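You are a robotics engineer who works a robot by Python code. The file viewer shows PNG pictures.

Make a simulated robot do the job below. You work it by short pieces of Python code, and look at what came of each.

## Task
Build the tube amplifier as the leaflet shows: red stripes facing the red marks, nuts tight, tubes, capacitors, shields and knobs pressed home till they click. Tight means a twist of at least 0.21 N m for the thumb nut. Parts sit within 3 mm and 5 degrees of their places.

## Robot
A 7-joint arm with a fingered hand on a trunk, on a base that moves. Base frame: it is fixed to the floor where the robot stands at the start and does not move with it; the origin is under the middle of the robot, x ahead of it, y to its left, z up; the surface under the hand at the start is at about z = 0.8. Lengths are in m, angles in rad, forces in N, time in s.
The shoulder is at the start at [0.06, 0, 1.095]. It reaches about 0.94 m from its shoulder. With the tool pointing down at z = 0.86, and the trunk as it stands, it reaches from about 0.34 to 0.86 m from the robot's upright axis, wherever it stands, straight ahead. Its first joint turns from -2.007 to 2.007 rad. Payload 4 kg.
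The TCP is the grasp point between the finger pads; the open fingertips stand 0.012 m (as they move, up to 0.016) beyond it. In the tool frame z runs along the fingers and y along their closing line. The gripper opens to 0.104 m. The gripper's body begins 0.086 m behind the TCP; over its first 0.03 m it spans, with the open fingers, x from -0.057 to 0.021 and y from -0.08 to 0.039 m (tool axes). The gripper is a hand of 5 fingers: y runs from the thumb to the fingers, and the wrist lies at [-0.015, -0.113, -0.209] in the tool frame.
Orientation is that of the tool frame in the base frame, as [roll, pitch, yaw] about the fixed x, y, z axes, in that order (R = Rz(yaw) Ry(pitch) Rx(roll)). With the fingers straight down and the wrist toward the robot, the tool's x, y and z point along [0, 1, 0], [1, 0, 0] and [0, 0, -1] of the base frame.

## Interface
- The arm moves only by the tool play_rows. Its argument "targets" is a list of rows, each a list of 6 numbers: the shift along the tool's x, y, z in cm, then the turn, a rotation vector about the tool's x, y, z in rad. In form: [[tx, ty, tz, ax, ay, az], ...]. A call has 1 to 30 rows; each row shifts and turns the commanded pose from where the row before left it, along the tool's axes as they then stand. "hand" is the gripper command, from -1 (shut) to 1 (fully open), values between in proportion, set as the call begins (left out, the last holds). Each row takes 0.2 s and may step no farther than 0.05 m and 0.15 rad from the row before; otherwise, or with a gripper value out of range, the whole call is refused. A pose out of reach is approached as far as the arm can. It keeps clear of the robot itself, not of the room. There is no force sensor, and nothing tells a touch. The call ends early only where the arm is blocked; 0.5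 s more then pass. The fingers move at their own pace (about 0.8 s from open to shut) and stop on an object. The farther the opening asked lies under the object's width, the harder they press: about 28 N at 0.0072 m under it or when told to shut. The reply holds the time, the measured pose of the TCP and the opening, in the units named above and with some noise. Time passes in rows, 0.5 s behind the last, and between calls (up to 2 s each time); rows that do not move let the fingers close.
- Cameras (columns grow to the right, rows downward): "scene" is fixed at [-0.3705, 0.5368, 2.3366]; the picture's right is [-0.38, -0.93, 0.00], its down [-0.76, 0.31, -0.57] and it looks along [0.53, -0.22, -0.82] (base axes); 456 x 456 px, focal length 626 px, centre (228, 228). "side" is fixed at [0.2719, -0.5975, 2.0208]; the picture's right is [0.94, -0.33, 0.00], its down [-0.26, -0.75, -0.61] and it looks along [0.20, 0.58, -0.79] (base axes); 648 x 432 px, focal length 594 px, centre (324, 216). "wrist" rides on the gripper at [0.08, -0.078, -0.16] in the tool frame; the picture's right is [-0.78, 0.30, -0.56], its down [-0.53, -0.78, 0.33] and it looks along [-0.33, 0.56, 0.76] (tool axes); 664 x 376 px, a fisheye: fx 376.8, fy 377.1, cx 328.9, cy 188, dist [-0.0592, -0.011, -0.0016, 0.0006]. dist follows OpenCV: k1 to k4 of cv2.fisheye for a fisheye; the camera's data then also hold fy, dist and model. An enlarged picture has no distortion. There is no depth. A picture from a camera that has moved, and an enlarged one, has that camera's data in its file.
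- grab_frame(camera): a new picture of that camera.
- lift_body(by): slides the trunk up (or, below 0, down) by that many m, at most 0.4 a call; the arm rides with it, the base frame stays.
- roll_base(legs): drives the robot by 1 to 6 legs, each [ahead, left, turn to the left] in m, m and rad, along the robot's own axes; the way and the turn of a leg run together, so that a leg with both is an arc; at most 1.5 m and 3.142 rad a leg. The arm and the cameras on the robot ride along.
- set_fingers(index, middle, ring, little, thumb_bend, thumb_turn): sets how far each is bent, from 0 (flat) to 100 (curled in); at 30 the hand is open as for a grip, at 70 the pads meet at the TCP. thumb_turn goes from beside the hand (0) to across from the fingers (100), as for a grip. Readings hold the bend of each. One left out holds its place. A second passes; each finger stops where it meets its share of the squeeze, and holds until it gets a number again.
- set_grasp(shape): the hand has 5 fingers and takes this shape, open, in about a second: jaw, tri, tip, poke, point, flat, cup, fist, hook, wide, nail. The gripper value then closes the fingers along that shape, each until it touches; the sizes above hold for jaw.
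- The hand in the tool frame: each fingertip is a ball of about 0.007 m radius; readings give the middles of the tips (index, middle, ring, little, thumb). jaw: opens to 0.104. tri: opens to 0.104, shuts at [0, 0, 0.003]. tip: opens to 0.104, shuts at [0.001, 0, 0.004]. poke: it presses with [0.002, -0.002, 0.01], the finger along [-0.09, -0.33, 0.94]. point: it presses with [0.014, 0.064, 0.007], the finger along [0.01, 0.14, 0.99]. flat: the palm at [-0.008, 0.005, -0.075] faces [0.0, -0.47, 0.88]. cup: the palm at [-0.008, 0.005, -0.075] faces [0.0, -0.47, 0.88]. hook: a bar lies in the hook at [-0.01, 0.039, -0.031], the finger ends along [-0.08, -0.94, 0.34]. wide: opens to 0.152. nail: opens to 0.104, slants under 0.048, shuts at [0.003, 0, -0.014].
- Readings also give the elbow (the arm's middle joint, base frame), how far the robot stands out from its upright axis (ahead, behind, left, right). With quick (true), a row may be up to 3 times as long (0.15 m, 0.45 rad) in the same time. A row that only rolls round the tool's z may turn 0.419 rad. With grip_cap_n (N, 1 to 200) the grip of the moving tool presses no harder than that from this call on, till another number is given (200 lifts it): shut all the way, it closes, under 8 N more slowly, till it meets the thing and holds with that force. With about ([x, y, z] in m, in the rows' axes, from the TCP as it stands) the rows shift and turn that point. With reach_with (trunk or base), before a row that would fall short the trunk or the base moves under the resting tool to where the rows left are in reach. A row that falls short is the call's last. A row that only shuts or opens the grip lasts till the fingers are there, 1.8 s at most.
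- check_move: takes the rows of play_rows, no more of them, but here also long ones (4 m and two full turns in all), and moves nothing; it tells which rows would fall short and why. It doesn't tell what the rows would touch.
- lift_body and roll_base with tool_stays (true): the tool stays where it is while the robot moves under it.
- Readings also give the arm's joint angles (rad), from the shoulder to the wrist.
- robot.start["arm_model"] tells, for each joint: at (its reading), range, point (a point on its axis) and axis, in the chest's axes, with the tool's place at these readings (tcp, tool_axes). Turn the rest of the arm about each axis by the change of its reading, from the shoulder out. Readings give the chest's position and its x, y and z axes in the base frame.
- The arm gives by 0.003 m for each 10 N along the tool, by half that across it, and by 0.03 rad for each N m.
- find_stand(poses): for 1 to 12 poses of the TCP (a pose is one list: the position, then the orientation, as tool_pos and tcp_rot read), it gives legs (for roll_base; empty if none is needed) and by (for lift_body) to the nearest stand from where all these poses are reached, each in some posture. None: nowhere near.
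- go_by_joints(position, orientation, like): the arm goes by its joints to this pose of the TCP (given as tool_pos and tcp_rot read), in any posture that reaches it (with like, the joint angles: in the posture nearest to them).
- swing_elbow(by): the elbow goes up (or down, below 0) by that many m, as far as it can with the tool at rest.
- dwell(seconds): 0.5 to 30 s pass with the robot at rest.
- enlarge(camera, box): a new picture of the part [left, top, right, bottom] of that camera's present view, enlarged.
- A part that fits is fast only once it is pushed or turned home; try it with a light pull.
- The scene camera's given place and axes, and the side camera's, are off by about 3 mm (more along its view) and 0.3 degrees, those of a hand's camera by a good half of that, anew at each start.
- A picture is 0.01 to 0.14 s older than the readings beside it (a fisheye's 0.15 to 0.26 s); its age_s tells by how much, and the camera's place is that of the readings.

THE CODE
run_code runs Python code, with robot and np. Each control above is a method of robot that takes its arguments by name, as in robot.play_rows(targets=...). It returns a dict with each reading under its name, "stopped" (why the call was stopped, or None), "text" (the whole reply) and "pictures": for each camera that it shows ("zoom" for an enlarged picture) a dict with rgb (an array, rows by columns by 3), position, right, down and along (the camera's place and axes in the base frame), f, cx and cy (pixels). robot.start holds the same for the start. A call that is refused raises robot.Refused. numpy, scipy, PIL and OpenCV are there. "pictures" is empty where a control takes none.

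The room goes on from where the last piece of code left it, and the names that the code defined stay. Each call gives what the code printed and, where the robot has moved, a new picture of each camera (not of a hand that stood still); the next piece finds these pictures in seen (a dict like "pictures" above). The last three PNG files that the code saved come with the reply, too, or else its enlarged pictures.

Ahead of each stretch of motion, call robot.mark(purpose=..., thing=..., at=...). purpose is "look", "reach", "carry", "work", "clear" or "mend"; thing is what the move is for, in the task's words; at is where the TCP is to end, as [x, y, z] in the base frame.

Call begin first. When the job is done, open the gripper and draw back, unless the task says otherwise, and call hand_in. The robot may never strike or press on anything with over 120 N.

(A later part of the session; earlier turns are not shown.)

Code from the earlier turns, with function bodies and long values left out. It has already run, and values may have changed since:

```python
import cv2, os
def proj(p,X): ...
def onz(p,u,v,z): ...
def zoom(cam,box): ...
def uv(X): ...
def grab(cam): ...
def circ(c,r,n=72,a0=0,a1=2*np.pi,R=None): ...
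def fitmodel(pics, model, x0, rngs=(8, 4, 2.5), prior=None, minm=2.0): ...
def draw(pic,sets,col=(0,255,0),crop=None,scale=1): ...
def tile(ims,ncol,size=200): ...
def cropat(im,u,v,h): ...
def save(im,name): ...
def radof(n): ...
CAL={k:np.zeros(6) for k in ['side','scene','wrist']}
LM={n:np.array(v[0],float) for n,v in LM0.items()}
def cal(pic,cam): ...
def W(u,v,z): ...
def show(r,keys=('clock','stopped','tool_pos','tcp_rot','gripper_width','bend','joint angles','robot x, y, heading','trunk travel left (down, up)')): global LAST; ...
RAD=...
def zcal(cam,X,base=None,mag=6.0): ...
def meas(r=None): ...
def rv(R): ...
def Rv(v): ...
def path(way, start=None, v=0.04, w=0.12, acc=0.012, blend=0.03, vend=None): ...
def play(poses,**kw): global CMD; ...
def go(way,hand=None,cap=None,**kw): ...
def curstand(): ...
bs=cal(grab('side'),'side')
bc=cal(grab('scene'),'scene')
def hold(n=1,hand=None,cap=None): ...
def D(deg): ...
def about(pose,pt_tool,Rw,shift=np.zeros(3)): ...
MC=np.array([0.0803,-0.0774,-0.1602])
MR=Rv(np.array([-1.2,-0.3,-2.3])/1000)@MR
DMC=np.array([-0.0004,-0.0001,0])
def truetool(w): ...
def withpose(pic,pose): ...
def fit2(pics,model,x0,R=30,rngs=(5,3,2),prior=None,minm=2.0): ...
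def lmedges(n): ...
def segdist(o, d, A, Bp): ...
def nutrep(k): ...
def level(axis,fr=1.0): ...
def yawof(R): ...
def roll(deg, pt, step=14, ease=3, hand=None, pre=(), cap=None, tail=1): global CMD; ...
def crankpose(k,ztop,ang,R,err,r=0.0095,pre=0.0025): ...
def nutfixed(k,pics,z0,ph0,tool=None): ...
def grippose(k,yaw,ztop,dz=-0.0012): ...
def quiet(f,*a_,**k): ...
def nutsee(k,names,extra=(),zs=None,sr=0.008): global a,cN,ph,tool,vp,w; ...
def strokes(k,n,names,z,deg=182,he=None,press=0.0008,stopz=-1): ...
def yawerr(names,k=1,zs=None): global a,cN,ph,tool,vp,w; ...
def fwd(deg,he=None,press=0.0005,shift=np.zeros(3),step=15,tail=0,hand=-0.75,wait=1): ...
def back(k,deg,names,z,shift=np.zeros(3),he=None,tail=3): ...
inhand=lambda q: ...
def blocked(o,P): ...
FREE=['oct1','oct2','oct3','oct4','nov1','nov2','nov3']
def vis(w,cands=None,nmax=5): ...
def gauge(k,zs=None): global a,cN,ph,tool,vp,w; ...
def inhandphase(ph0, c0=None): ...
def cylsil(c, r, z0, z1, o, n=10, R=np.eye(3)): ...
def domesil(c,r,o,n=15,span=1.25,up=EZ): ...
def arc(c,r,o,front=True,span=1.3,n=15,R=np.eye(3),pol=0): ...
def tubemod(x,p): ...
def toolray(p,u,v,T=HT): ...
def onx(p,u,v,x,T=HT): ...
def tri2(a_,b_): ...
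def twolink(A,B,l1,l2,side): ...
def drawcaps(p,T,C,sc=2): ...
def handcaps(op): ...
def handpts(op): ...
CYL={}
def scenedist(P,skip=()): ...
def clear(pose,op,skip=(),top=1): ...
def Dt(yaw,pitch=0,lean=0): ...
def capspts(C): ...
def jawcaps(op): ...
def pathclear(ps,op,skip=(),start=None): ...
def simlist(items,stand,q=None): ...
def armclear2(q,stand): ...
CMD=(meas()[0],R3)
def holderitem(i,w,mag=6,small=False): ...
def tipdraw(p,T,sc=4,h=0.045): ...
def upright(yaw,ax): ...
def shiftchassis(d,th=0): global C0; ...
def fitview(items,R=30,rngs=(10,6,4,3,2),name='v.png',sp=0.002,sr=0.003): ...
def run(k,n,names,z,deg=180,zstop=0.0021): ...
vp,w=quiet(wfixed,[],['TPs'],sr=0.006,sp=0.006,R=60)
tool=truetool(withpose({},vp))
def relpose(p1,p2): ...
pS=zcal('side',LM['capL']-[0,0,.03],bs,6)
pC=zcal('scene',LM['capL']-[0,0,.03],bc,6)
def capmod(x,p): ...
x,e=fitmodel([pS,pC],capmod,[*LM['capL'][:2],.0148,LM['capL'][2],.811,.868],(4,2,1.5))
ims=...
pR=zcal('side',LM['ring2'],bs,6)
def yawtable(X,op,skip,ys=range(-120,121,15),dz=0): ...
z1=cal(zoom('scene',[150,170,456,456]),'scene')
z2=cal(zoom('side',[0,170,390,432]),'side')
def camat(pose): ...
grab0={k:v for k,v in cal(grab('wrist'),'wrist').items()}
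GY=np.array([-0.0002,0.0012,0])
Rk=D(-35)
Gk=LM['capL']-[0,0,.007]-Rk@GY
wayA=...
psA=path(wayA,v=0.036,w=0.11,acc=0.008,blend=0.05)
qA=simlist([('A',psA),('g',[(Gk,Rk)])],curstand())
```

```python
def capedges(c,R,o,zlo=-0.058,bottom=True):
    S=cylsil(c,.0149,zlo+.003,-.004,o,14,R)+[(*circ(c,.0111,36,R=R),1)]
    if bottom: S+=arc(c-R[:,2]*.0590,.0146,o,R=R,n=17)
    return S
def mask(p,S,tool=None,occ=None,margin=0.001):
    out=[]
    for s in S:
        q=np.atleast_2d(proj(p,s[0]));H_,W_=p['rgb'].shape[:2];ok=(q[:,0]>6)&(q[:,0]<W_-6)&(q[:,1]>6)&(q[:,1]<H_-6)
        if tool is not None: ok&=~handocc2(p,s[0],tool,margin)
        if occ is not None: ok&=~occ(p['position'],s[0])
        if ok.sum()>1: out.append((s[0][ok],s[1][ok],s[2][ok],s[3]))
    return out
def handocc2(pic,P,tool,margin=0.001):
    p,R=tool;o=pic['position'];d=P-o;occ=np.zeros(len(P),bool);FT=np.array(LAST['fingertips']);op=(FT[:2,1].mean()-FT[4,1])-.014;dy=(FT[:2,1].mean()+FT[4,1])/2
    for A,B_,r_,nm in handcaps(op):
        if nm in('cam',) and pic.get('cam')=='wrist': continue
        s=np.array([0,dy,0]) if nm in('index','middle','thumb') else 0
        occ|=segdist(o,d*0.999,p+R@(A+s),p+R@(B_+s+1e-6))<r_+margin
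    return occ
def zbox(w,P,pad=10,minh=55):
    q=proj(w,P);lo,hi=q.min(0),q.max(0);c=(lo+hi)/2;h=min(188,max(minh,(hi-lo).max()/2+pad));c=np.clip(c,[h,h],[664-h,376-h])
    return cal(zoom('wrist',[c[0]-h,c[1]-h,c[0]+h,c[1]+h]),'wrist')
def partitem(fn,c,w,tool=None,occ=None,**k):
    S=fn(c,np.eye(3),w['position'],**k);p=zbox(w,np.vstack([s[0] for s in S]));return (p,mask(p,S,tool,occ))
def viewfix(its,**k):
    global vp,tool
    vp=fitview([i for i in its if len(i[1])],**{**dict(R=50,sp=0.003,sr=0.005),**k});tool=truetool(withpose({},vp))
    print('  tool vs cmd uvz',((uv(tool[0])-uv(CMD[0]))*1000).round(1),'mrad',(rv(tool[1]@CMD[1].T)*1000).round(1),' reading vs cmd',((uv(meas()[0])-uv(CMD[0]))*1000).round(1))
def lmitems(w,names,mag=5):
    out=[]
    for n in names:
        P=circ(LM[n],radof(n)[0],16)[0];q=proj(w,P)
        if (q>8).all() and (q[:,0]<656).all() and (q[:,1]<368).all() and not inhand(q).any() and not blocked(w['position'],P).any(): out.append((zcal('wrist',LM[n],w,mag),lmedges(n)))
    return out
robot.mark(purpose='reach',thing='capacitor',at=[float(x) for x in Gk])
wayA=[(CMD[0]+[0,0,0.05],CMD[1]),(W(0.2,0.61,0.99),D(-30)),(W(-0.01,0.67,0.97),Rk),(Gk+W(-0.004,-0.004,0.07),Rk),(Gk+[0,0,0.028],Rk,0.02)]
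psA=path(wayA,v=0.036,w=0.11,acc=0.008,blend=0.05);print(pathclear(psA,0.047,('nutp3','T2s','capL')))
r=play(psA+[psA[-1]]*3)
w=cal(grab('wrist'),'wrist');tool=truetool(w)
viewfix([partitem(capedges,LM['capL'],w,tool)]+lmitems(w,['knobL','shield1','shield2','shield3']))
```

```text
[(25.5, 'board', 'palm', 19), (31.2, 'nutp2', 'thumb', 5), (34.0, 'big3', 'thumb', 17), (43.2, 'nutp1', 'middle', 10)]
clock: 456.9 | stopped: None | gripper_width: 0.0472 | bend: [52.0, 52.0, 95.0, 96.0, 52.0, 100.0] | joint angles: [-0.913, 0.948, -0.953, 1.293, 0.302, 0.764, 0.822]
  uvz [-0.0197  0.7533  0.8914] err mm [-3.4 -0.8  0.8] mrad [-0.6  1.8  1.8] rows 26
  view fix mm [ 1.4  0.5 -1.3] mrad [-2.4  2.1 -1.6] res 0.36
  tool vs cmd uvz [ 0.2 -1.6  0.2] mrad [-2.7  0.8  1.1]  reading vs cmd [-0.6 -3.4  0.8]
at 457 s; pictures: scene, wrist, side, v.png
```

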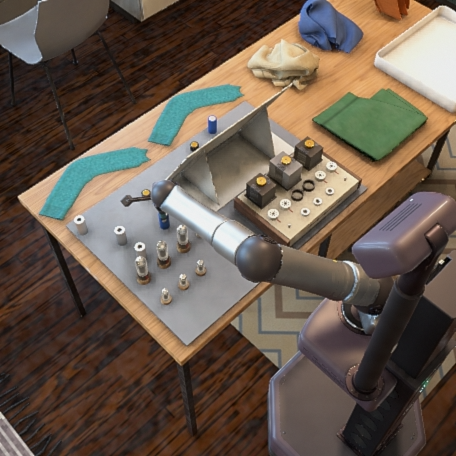

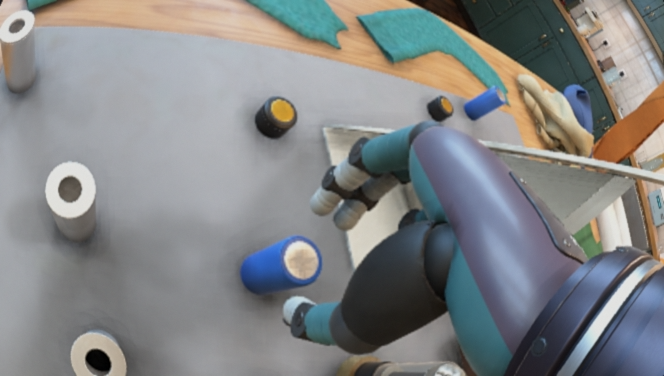

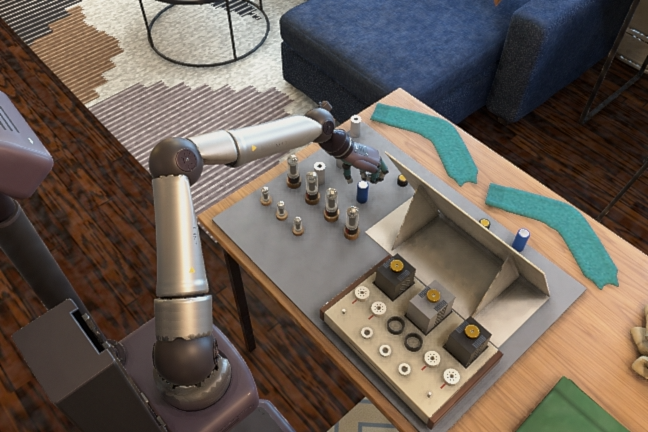

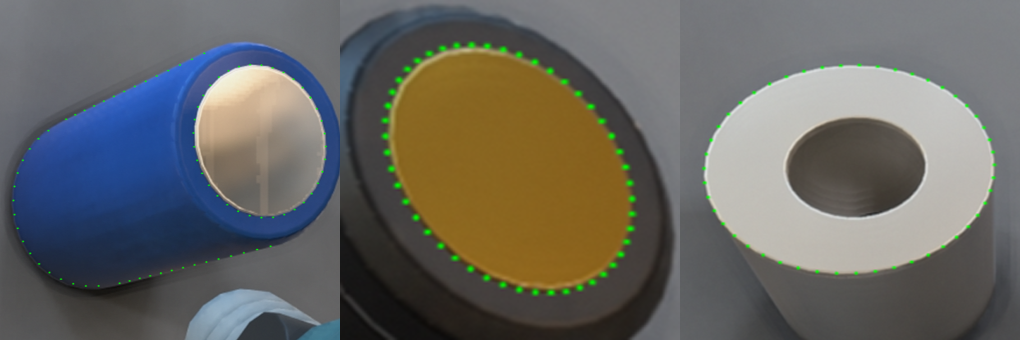

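```python
RAD['knob']=(0.0099,1);RAD['cap']=(0.011,1)
ZK=withpose(zcal('wrist',LM['knobL']-[0,0,.01],w,6),vp);ZH=[withpose(zbox(w,np.vstack([circ(LM[n],.015,8)[0],circ(LM[n]-[0,0,.06],.015,8)[0]])),vp) for n in('shield2','shield1')]
save(tile([(255*(p['rgb']/255.)**0.7).astype(np.uint8) for p in[ZK]+ZH],3,600),'a.png')
def goto_true(pose,**k):
    # command so that the true tool (last view fix) ends at this pose
    return (CMD[0]+pose[0]-tool[0],Rv(rv(pose[1]@tool[1].T))@CMD[1])
T=goto_true((Gk,Rk));r=go([T],v=0.012,acc=0.006)
r=hold(3,hand=-0.68);print(r['fingertips'])
def fitpart(fn,pics,c0,R0,tool=None,occ=None,Rc=25,sig=(0.002,0.002,0.001,0.04),name='t.png',**k):
    sets={id(p):mask(p,fn(c0,R0,p['position'],**k),tool,occ) for p in pics}
    def mod(x,p):
        Q=Rv([x[3],x[4],0]);return [((P-c0)@Q.T+c0+x[:3],T@Q.T,E_@Q.T,pol) for P,T,E_,pol in sets[id(p)]]
    x,e=fit2(pics,mod,np.zeros(5),Rc,(12,7,4,2.5,2),prior=lambda y:y/np.array([*sig,sig[3]]));ims=[]
    for p in pics:
        P=np.vstack([m[0] for m in mod(x,p)]);px=proj(p,P);lo,hi=px.min(0),px.max(0);s=1 if p['cam']=='wrist' else 3
        ims.append(cropat(draw(p,[P],scale=s),*(s*(lo+hi)/2),int(s*min(330,(hi-lo).max()/2+20))))
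    save(tile(ims,len(ims),600),name);return c0+x[:3],Rv([x[3],x[4],0])@R0,e
def held(fn,PIN,PAX=None,pose=None,**k):
    # the held part in the tool frame, from the wrist picture
    global cP,RP
    w=cal(grab('wrist'),'wrist');tl=truetool(w);c0=tl[0]+tl[1]@PIN;R0=tl[1]@PAX if PAX is not None else np.eye(3)
    p=zbox(w,np.vstack([s[0] for s in fn(c0,R0,w['position'])]),pad=14);c,R,e=fitpart(fn,[p],c0,R0,tl,**k)
    PI,PA=tl[1].T@(c-tl[0]),tl[1].T@R;print('  in tool',(PI*1000).round(2),'axis in tool deg',np.degrees(PA[:2,2]).round(2),'res',round(e,2));return PI,PA
PI,PA=held(capedges,np.array([-0.0002,0.0012,-0.007]),sig=(0.002,0.002,0.0003,0.04))
```

```text
clock: 458.3 | stopped: None | gripper_width: 0.0472 | bend: [52.0, 52.0, 95.0, 96.0, 52.0, 100.0] | joint angles: [-0.904, 0.99, -0.929, 1.306, 0.314, 0.714, 0.838]
  uvz [-0.0196  0.7554  0.8633] err mm [-2.8 -1.   1. ] mrad [-3.3  2.5  2.9] rows 4
clock: 460.2 | stopped: None | gripper_width: 0.023 | bend: [63.0, 61.0, 100.0, 100.0, 60.0, 100.0] | joint angles: [-0.904, 0.99, -0.929, 1.306, 0.314, 0.714, 0.838]
  uvz [-0.0196  0.7555  0.8632] err mm [-2.8 -0.9  0.9] mrad [-3.3  2.5  2.9] rows 3
[[0.0085, 0.017, 0.0033], [-0.0101, 0.0195, 0.0034], [-0.0253, -0.006, -0.0635], [-0.0366, -0.0072, -0.0705], [0.0004, -0.0192, 0.0025]]
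  in tool [-2.27  1.64 -6.99] axis in tool deg [-1.97  1.13] res 0.31
at 460 s; pictures: scene, wrist, side, a.png, t.png
```

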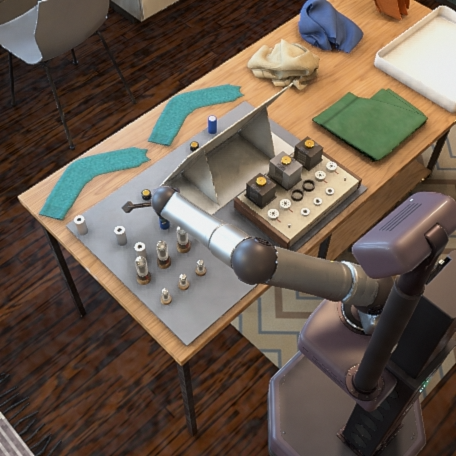

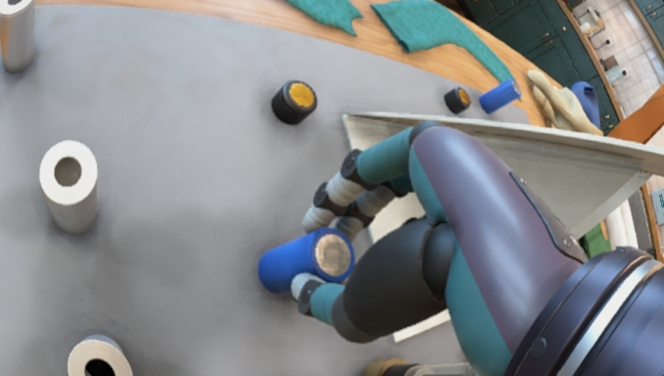

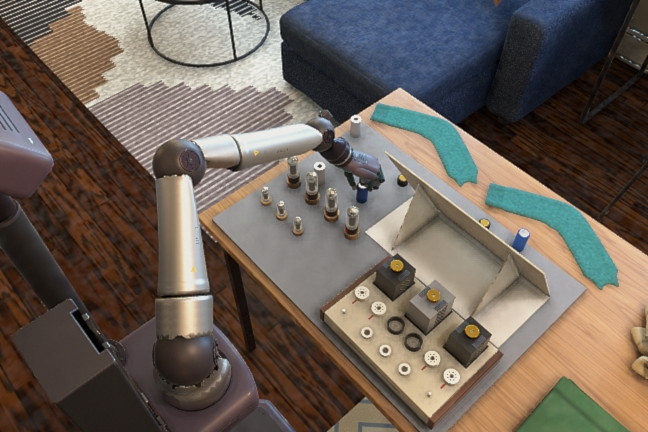

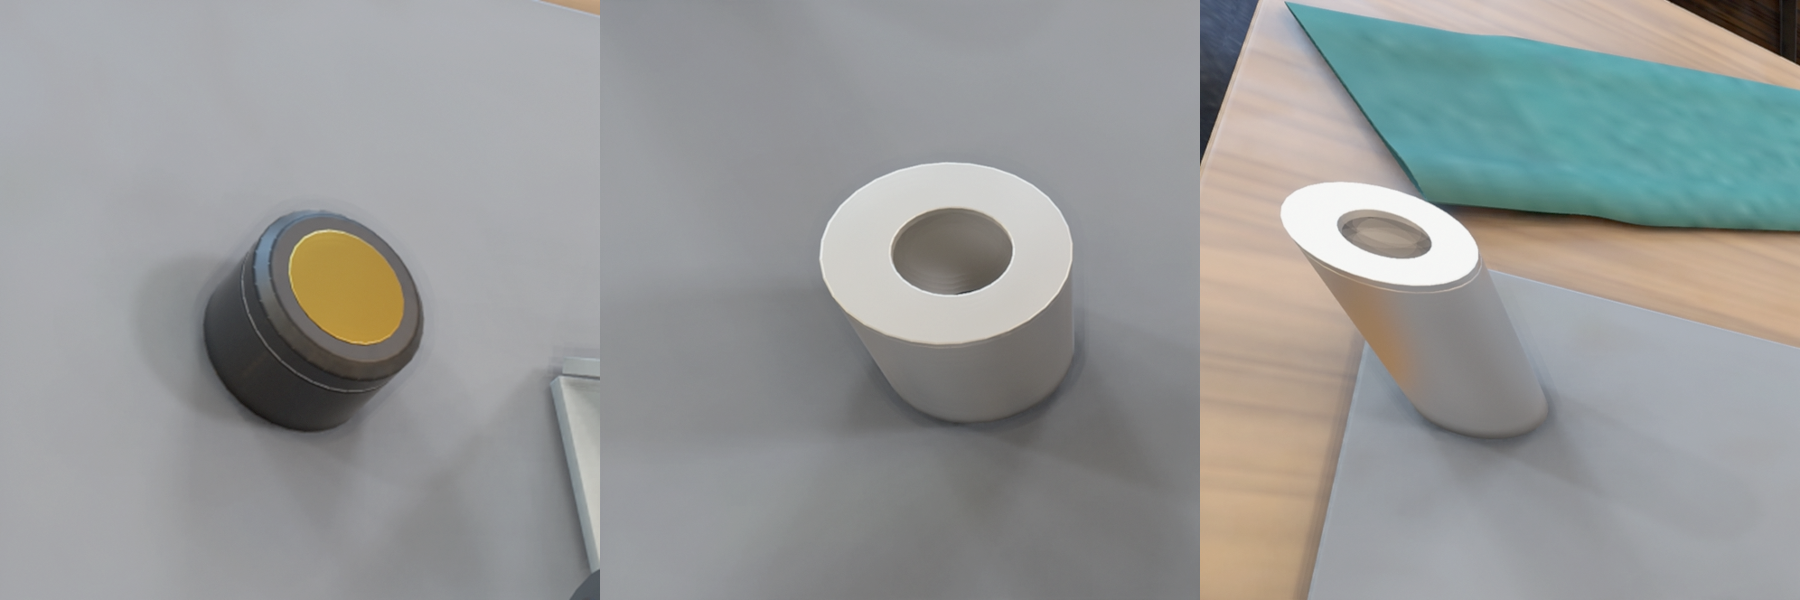

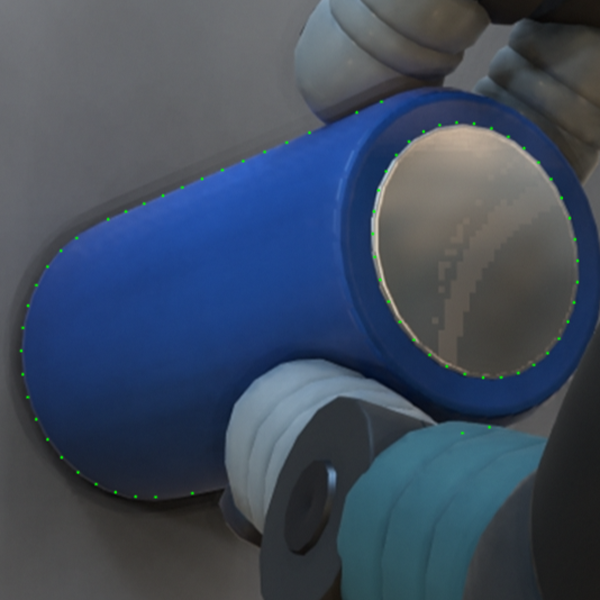

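```python
def placepose(X,yaw,PI,PA,L):
    # tool pose that puts the point L below the part's top at X, with the part upright
    R=upright(yaw,PA[:,2]);return X-R@(PI-PA[:,2]*L),R
CAPH=0.0596
Pp,Rp=placepose(LM['ring1']+[0,0,0.005],85,PI,PA,CAPH)
robot.mark(purpose='carry',thing='capacitor',at=[float(x) for x in Pp-[0,0,0.019]])
wayC=[(CMD[0]+[0,0,0.05],CMD[1]),(W(-0.035,0.735,0.985),CMD[1]),(W(0.03,0.63,1.0),D(-15)),(W(0.24,0.555,1.01),D(58)),(Pp+[0,0,0.04],Rp),(Pp,Rp,0.014)]
psC=path(wayC,v=0.036,w=0.11,acc=0.008,blend=0.04)
def withpart(op,PI,PA,L,r):
    P,Rr,N=handpts(op);t=np.linspace(r*.7,L-r*.7,8);return np.vstack([P,PI-PA[:,2]*t[:,None]]),np.r_[Rr,np.full(8,r*1.05)],np.r_[N,['part']*8]
del CYL['capL']
pc=pathclear(psC,withpart(0.024,PI,PA,CAPH,.015),('mat',));print(pc);q=simlist([('C',psC)],curstand())
if pc[0][0]>8:
    r=play(psC+[psC[-1]]*3)
```

```text
[(13.7, 'chassis', 'part', 28), (18.8, 'TPs', 'part', 24), (23.8, 'board', 'palm', 6), (29.4, 'T1s', 'part', 22)]
C rows 29 err 0.1 armclr 0.107 minJ6 0.53 maxdq 0.29 margin 0.32 [ 0.14  0.61 -0.71  1.57  0.87  1.63 -2.52]
clock: 467.4 | stopped: None | gripper_width: 0.0209 | bend: [64.0, 61.0, 100.0, 100.0, 61.0, 100.0] | joint angles: [0.162, 0.632, -0.716, 1.545, 0.874, 1.667, -2.543]
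  uvz [0.3155 0.53   0.9323] err mm [-2.4 -1.   1.7] mrad [-1.2  3.1  1. ] rows 30
clock: 467.9 | stopped: None | gripper_width: 0.021 | bend: [64.0, 61.0, 100.0, 100.0, 61.0, 100.0] | joint angles: [0.162, 0.632, -0.716, 1.545, 0.874, 1.665, -2.543]
  uvz [0.3155 0.5302 0.9322] err mm [-2.2 -1.   1.6] mrad [-1.2  3.1  1. ] rows 2
at 468 s; pictures: scene, wrist, side
```

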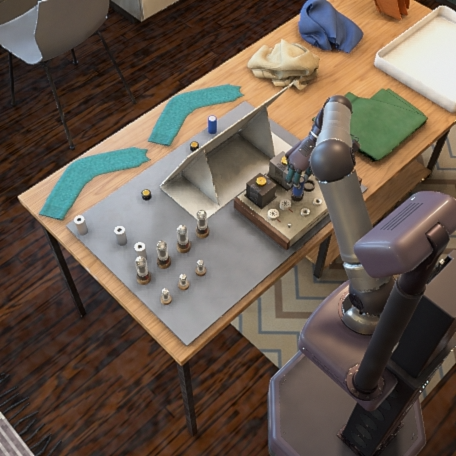

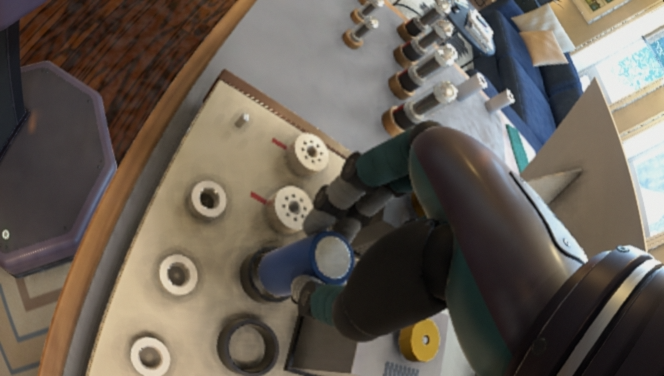

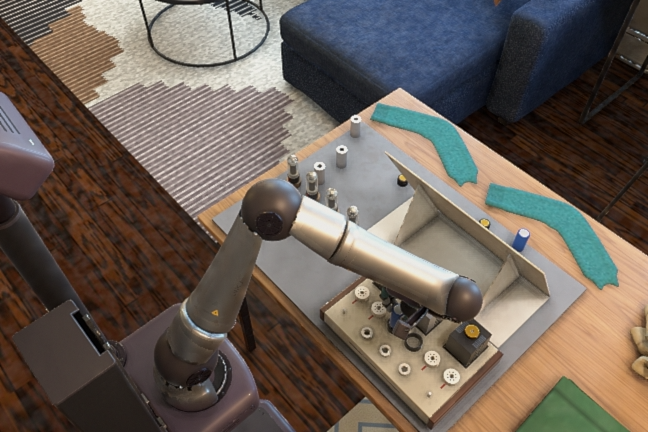

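```python
def measure(fn,L,target,names,cams=('scene',),sigz=0.0005,occ=None,**k):
    # view fix, then the held part in the world; returns the foot's offset from the target
    global cP,RP,PI,PA,w,pz
    w=cal(grab('wrist'),'wrist');viewfix(lmitems(w,names),sp=0.004,sr=0.006)
    c0=tool[0]+tool[1]@PI;R0=tool[1]@PA;wv=withpose(w,vp)
    pz=[withpose(zbox(wv,np.vstack([s[0] for s in fn(c0,R0,vp[0],**k)]),pad=22),vp)]+[zcal(c_,c0-R0[:,2]*L/2,{'scene':bc,'side':bs}[c_],6) for c_ in cams]
    cP,RP,e=fitpart(fn,pz,c0,R0,tool,occ,sig=(0.002,0.002,sigz,0.04),Rc=25 if not cams else 10,**k);PI,PA=tool[1].T@(cP-tool[0]),tool[1].T@RP
    foot=cP-RP[:,2]*L;print('  foot rel target',((uv(foot)-uv(target))*1000).round(2),'top',((uv(cP)-uv(target))*1000).round(2),'axis uv deg',np.degrees(uv(RP[:,2])[:2]).round(2),'in tool',(PI*1000).round(2),np.degrees(PA[:2,2]).round(2),'res',round(e,2));return foot
foot=measure(capedges,CAPH,LM['ring1'],FREE+['ring2'],cams=())
pc_=zcal('scene',foot+[0,0,.02],bc,6)
S=[circ(LM['ring1'],.0189,36)[0],circ(LM['ring1'],.016,36)[0]]
def overlay(fn,pics,S,X,h=0.04,name='f.png',**k):
    save(tile([cropat(draw(p,S+[s[0] for s in fn(cP,RP,p['position'],**k)],scale=s_),*(s_*proj(p,X)),int(s_*h*p['f']/np.linalg.norm(X-p['position']))) for p,s_ in[(p,1 if p['cam']=='wrist' else 5) for p in pics]],len(pics),800 if len(pics)<3 else 600),name)
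overlay(capedges,[withpose(zcal('wrist',foot,withpose(w,vp),5),vp),pc_],S,foot+[0,0,.003],0.028)
```

```text
view fix mm [ 1.8  1.9 -0.8] mrad [-0.7 -0.3 -1. ] res 0.3
  tool vs cmd uvz [-0.3 -0.6  1.4] mrad [-1.9  4.1  0.2]  reading vs cmd [ 0.1 -2.5  1.6]
  foot rel target [ 0.49 -0.13  6.11] top [ 0.96 -0.1  65.71] axis uv deg [0.45 0.03] in tool [-2.86  0.46 -6.68] [-1.77  0.65] res 0.33
at 468 s; pictures: v.png, t.png, f.png
```

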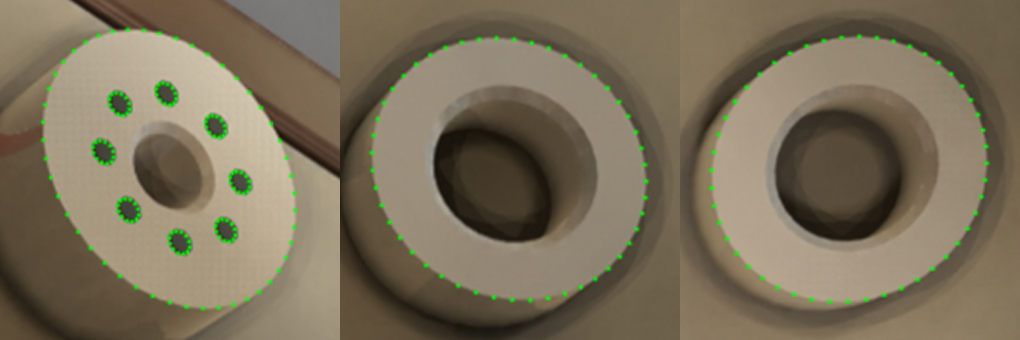

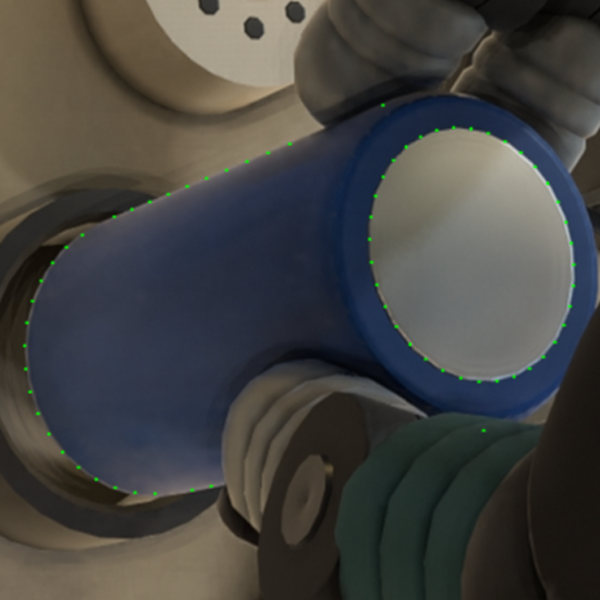

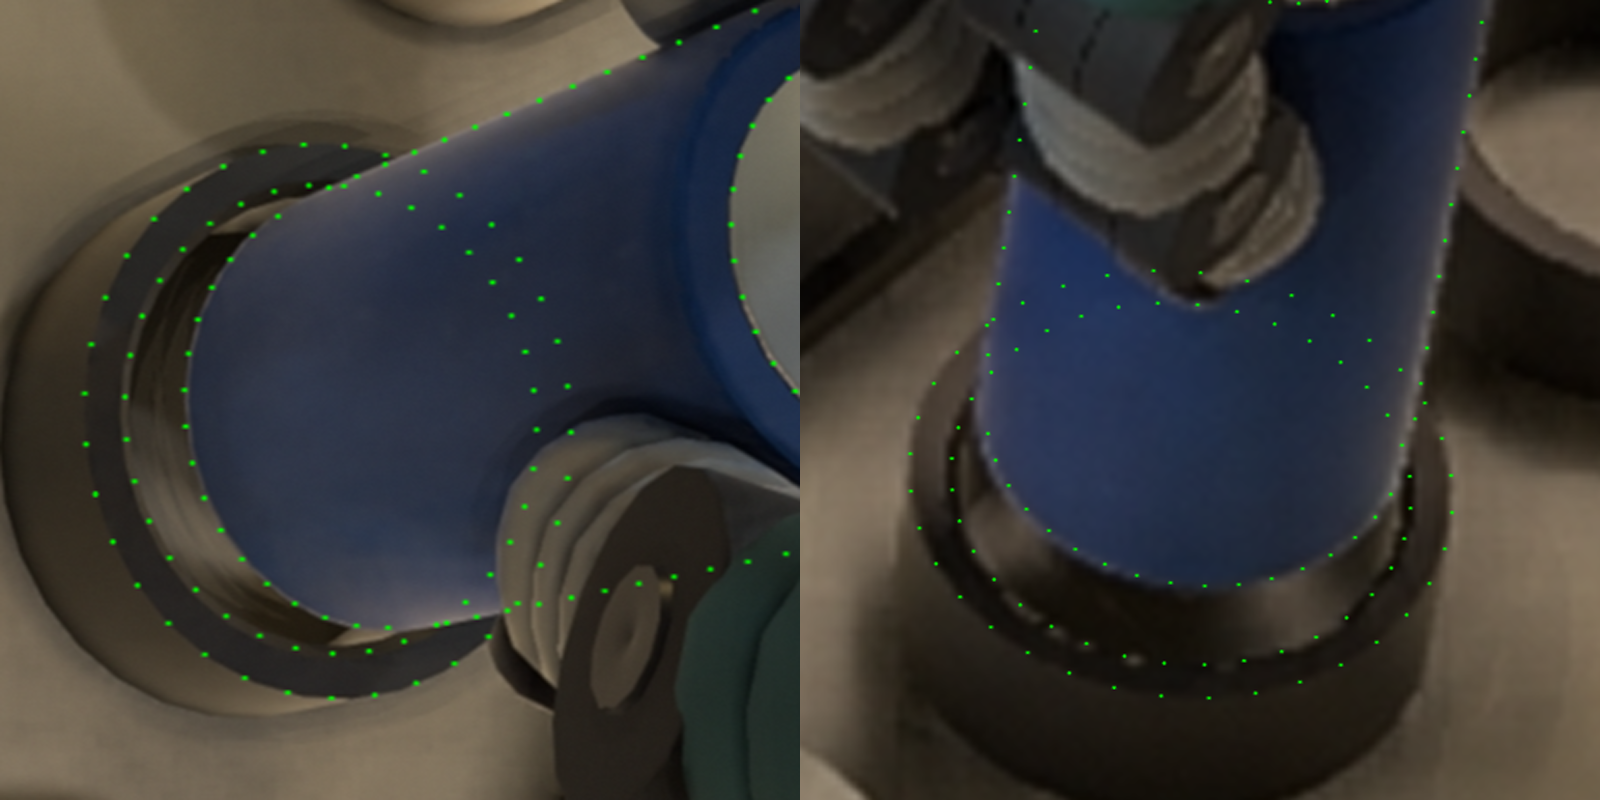

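```python
def aligned(foot,target,fr=1.0,frt=1.0):
    return about(CMD,tool[1].T@(foot-tool[0]),level(RP[:,2],frt),fr*(target-foot)*[1,1,0])
p1,R1=aligned(foot,LM['ring1']);h=foot[2]-LM['ring1'][2]
ps=[(p1-[0,0,z],R1) for z in(.002,h-.001,h+.002,h+.005,h+.008,h+.008,h+.008,h+.008)]
r=play(ps);print(r['fingertips'])
capedges2=lambda c,R,o,**k:capedges(c,R,o,zlo=-0.044,bottom=False)
foot=measure(capedges2,CAPH,LM['ring1'],FREE,cams=(),sigz=0.0005)
```

```text
clock: 469.6 | stopped: None | gripper_width: 0.0214 | bend: [64.0, 61.0, 100.0, 100.0, 61.0, 100.0] | joint angles: [0.148, 0.653, -0.728, 1.569, 0.894, 1.637, -2.573]
  uvz [0.3141 0.5301 0.918 ] err mm [-2.6 -0.6  1.5] mrad [ 0.1 -1.6  2.7] rows 8
[[0.0074, 0.0166, 0.0032], [-0.0088, 0.0182, 0.004], [-0.0264, -0.0052, -0.0658], [-0.0373, -0.0065, -0.0706], [0.0004, -0.0186, 0.0031]]
  view fix mm [ 1.2  1.4 -0.5] mrad [ 0.5 -4.8 -1.4] res 0.16
  tool vs cmd uvz [-0.3 -0.6  1.5] mrad [ 1.9 -3.5 -1. ]  reading vs cmd [-0.4 -2.6  1.5]
  foot rel target [-1.4   0.92 -9.04] top [-0.7   0.9  50.56] axis uv deg [ 0.68 -0.02] in tool [-3.67  1.2  -5.47] [-2.3   0.05] res 0.26
at 470 s; pictures: scene, wrist, side, v.png, t.png
```

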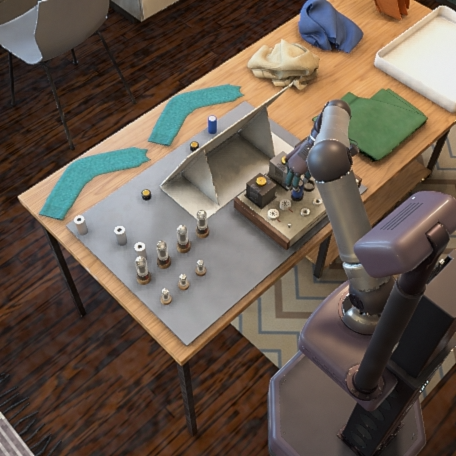

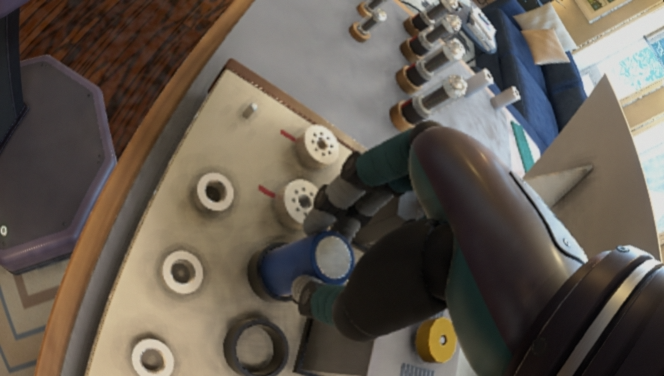

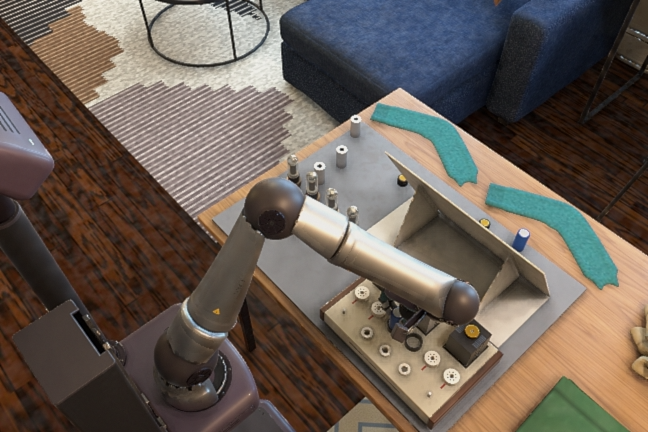

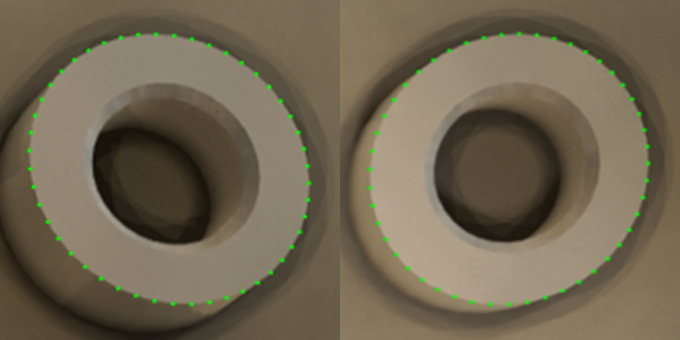

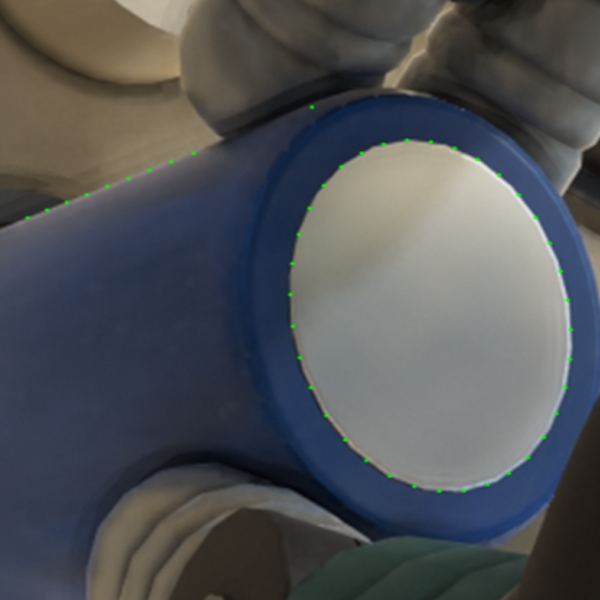

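```python
def sceneocc(skip=()):
    def f(o,P):
        out=blocked(o,P);t=np.linspace(0.02,0.985,120)[:,None,None];X=(o+t*(P-o)[None]).reshape(-1,3)
        for n,(c,r,rr) in CYL.items():
            if n in skip: continue
            out|=((np.hypot(X[:,0]-c[0],X[:,1]-c[1])<r+.001)&(X[:,2]<c[2]+.001)&(X[:,2]>.81)).reshape(120,-1).any(0)
        return out
    return f
def lmitems(w,names,mag=5,part=None,nmax=5):
    out=[];tl=truetool(w);so=sceneocc(names)
    def occ(o,P):
        m=so(o,P)
        if part is not None: m|=segdist(o,(P-o)*.999,tl[0]+tl[1]@PI,tl[0]+tl[1]@(PI-PA[:,2]*part[0]))<part[1]+.002
        return m
    c=[]
    for n in names:
        if ((LM[n]-w['position'])@w['along'])<0.02: continue
        E=lmedges(n);m=mask(w,E,tl,occ,0.003);fr=sum(len(s[0]) for s in m)/sum(len(s[0]) for s in E)
        if fr>0.6: c.append((fr,n))
    for fr,n in sorted(c,reverse=True)[:nmax]:
        p=zcal('wrist',LM[n],w,mag);out.append((p,mask(p,lmedges(n),tl,occ,0.003)))
    return out
def topcircle(r,pol=1,dz=0.0): return lambda c,R,o,**k:[(*circ(c+R[:,2]*dz,r,40,R=R),pol)]
def gaugez(fn,target,names,part,base=None,tag=''):
    # tool height by view fix; the part's slip along the tool's z from its top's place in the wrist picture
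    global w,PI,cP,GZ
    w=cal(grab('wrist'),'wrist');quiet(viewfix,lmitems(w,names,part=part),sp=0.004,sr=0.005)
    c0=tool[0]+tool[1]@PI;R0=tool[1]@PA;p=withpose(zbox(withpose(w,vp),circ(c0,.016,8)[0],pad=14),vp)
    c,R,e=fitpart(fn,[p],c0,R0,tool,sig=(0.004,0.004,1e-5,1e-4));o=vp[0];d=(c-o)/np.linalg.norm(c-o)
    dh=d[:2]/np.linalg.norm(d[:2]);t=((target-o)[:2]@dh)/np.linalg.norm(d[:2]);X=o+d*t
    o2,d2=tool[1].T@(o-tool[0]),tool[1].T@d;t2=((PI-o2)[:2]@d2[:2])/(d2[:2]@d2[:2]);Xi=o2+d2*t2
    give=(tool[0]-CMD[0])[2]*1000;GZ=dict(give=give,top_axis=(X-target)[2]*1000,intool=Xi[2]*1000,top_hand=((tool[0]+tool[1]@Xi)-target)[2]*1000,side=np.cross(np.r_[dh,0],X-target)[2]*1000)
    print(tag,'cmd z %.1f give %.2f (reading %.1f) top: on axis %.2f, by hand %.2f; in tool z %.2f; side %.2f res %.2f'%((CMD[0]-target)[2]*1000,give,(meas()[0]-CMD[0])[2]*1000,GZ['top_axis'],GZ['top_hand'],GZ['intool'],GZ['side'],e),'lat',(uv(tool[0]-CMD[0])[:2]*1000).round(1),'tips z',(np.array(LAST['fingertips'])[[0,1,4],2]*1000).round(1));return GZ
def down_(dz,step=0.003,tail=3,**k):
    n=int(np.ceil(abs(dz)/step));p,R=CMD;return quiet(play,[(p-[0,0,dz*(i+1)/n],R) for i in range(n)]+[(p-[0,0,dz],R)]*tail,**k)
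PI=np.array([-0.0029,0.0005,-0.0067]);capt=topcircle(.0109);CP=(CAPH,.015)
gaugez(capt,LM['ring1'],FREE+['ring2'],CP)
robot.mark(purpose='work',thing='capacitor',at=[float(x) for x in CMD[0]-[0,0,.006]])
down_(0.009);gaugez(capt,LM['ring1'],FREE+['ring2'],CP);
```

```text
cmd z 43.4 give 1.14 (reading 1.5) top: on axis 51.64, by hand 51.37; in tool z -6.72; side -0.05 res 0.51 lat [-0.3 -0.4] tips z [3.2 4.  3.1]
 cmd z 34.4 give 3.49 (reading 4.3) top: on axis 46.26, by hand 46.19; in tool z -8.20; side 0.03 res 0.49 lat [-0.1 -0.4] tips z [4.4 3.9 2. ]
at 471 s; pictures: scene, wrist, side, v.png, t.png
```

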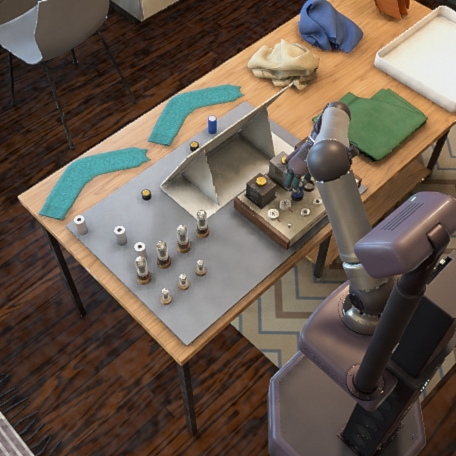

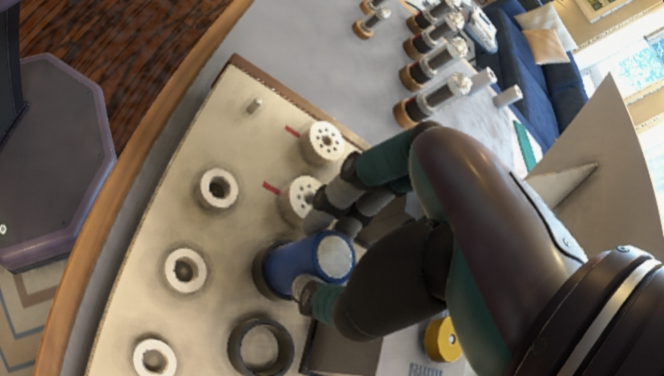

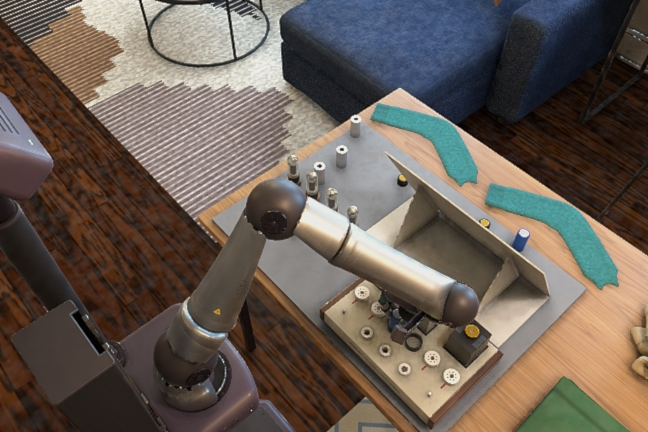

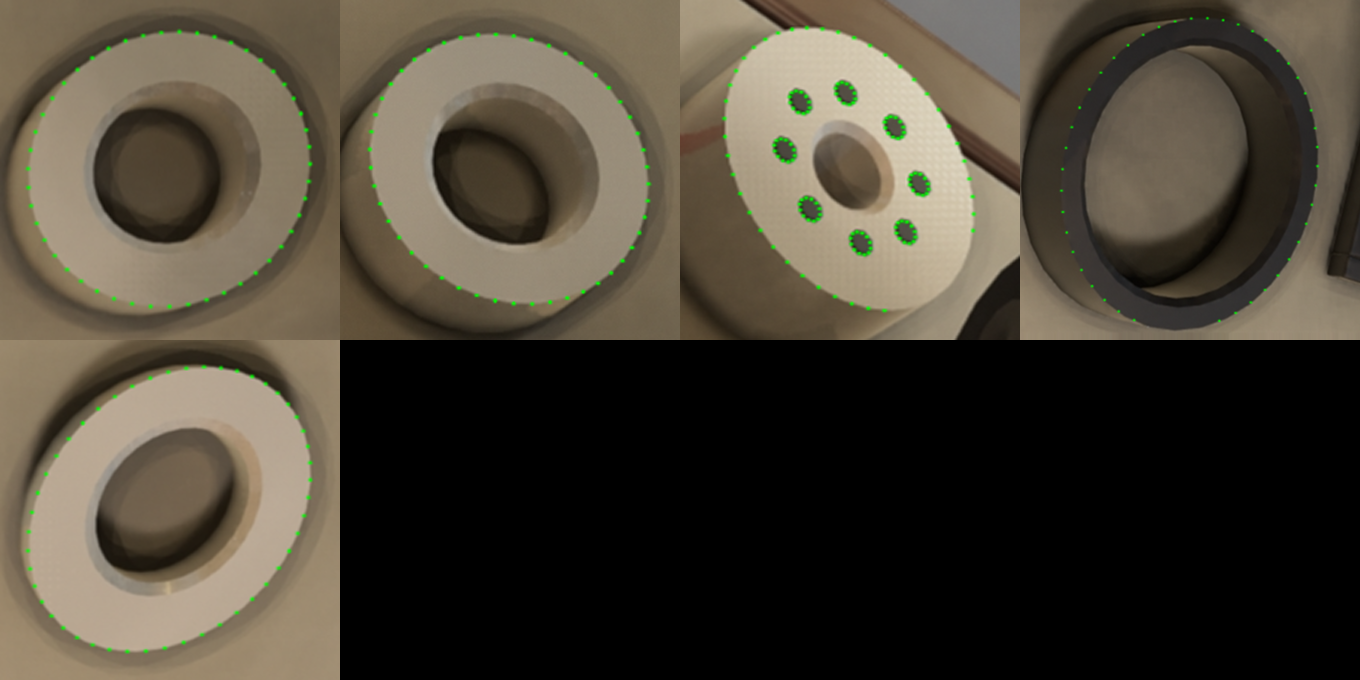

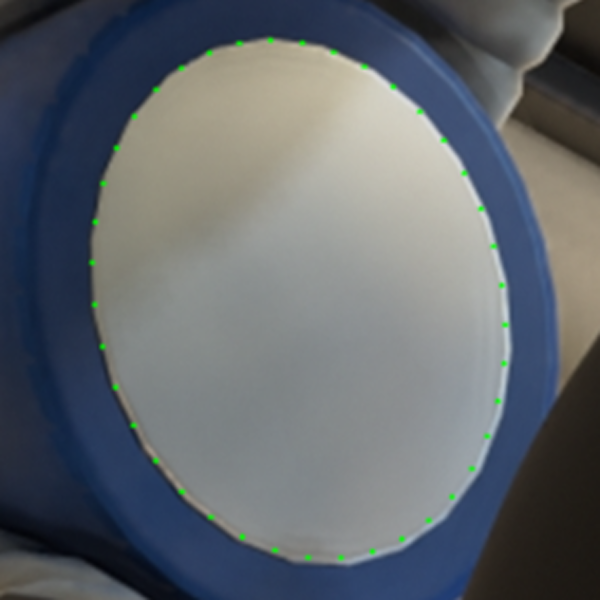

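```python
down_(0.006);gaugez(capt,LM['ring1'],FREE+['ring2'],CP);
```

```text
cmd z 28.4 give 8.22 (reading 8.5) top: on axis 46.26, by hand 46.37; in tool z -9.65; side 0.23 res 0.40 lat [ 0.1 -0.3] tips z [3.4 3.  1.8]
at 473 s; pictures: scene, wrist, side, v.png, t.png
```

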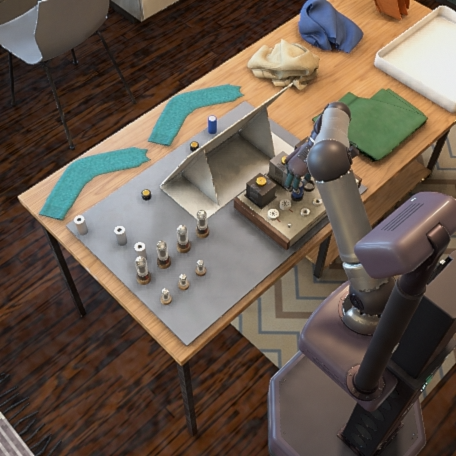

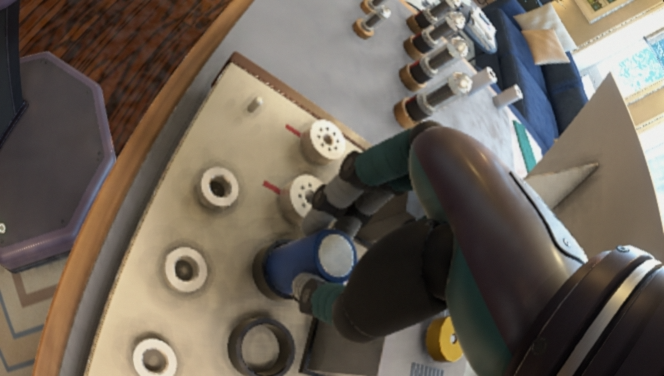

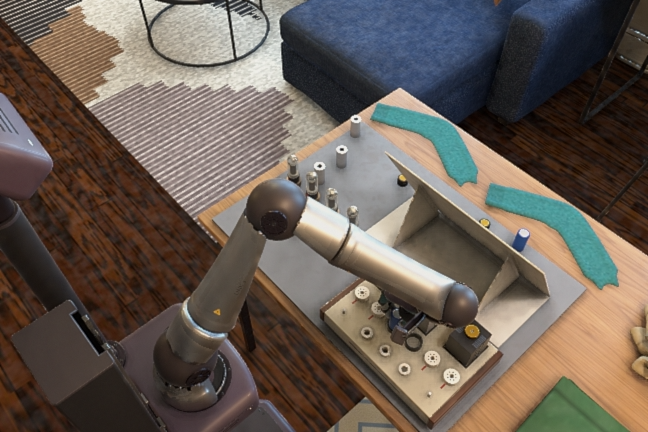

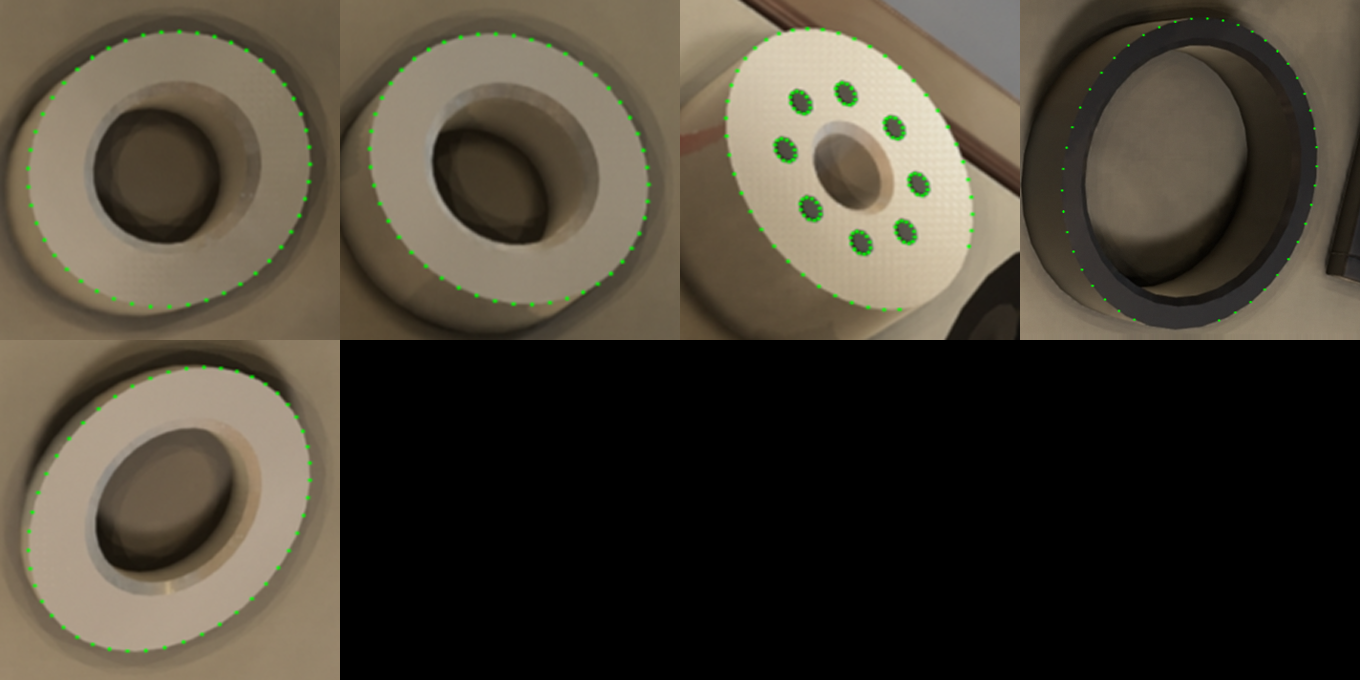

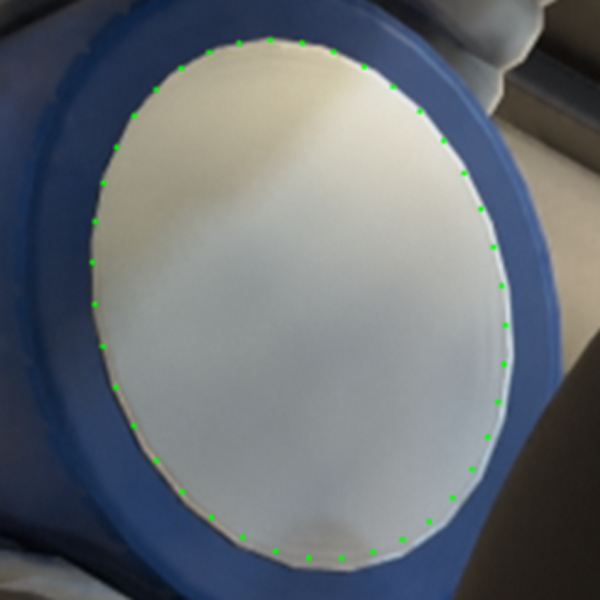

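```python
down_(-0.0100,step=0.005);g=gaugez(capt,LM['ring1'],FREE+['ring2'],CP)
if g['give']>0.5 and g['top_axis']<46.7:
    down_(-((g['give']-0.1)*1.43)/1000);g=gaugez(capt,LM['ring1'],FREE+['ring2'],CP)
```

```text
cmd z 38.4 give 0.20 (reading 0.5) top: on axis 46.37, by hand 45.87; in tool z -7.18; side 0.11 res 0.49 lat [-0.2 -0.1] tips z [3.4 4.4 3. ]
at 474 s; pictures: scene, wrist, side, v.png, t.png
```

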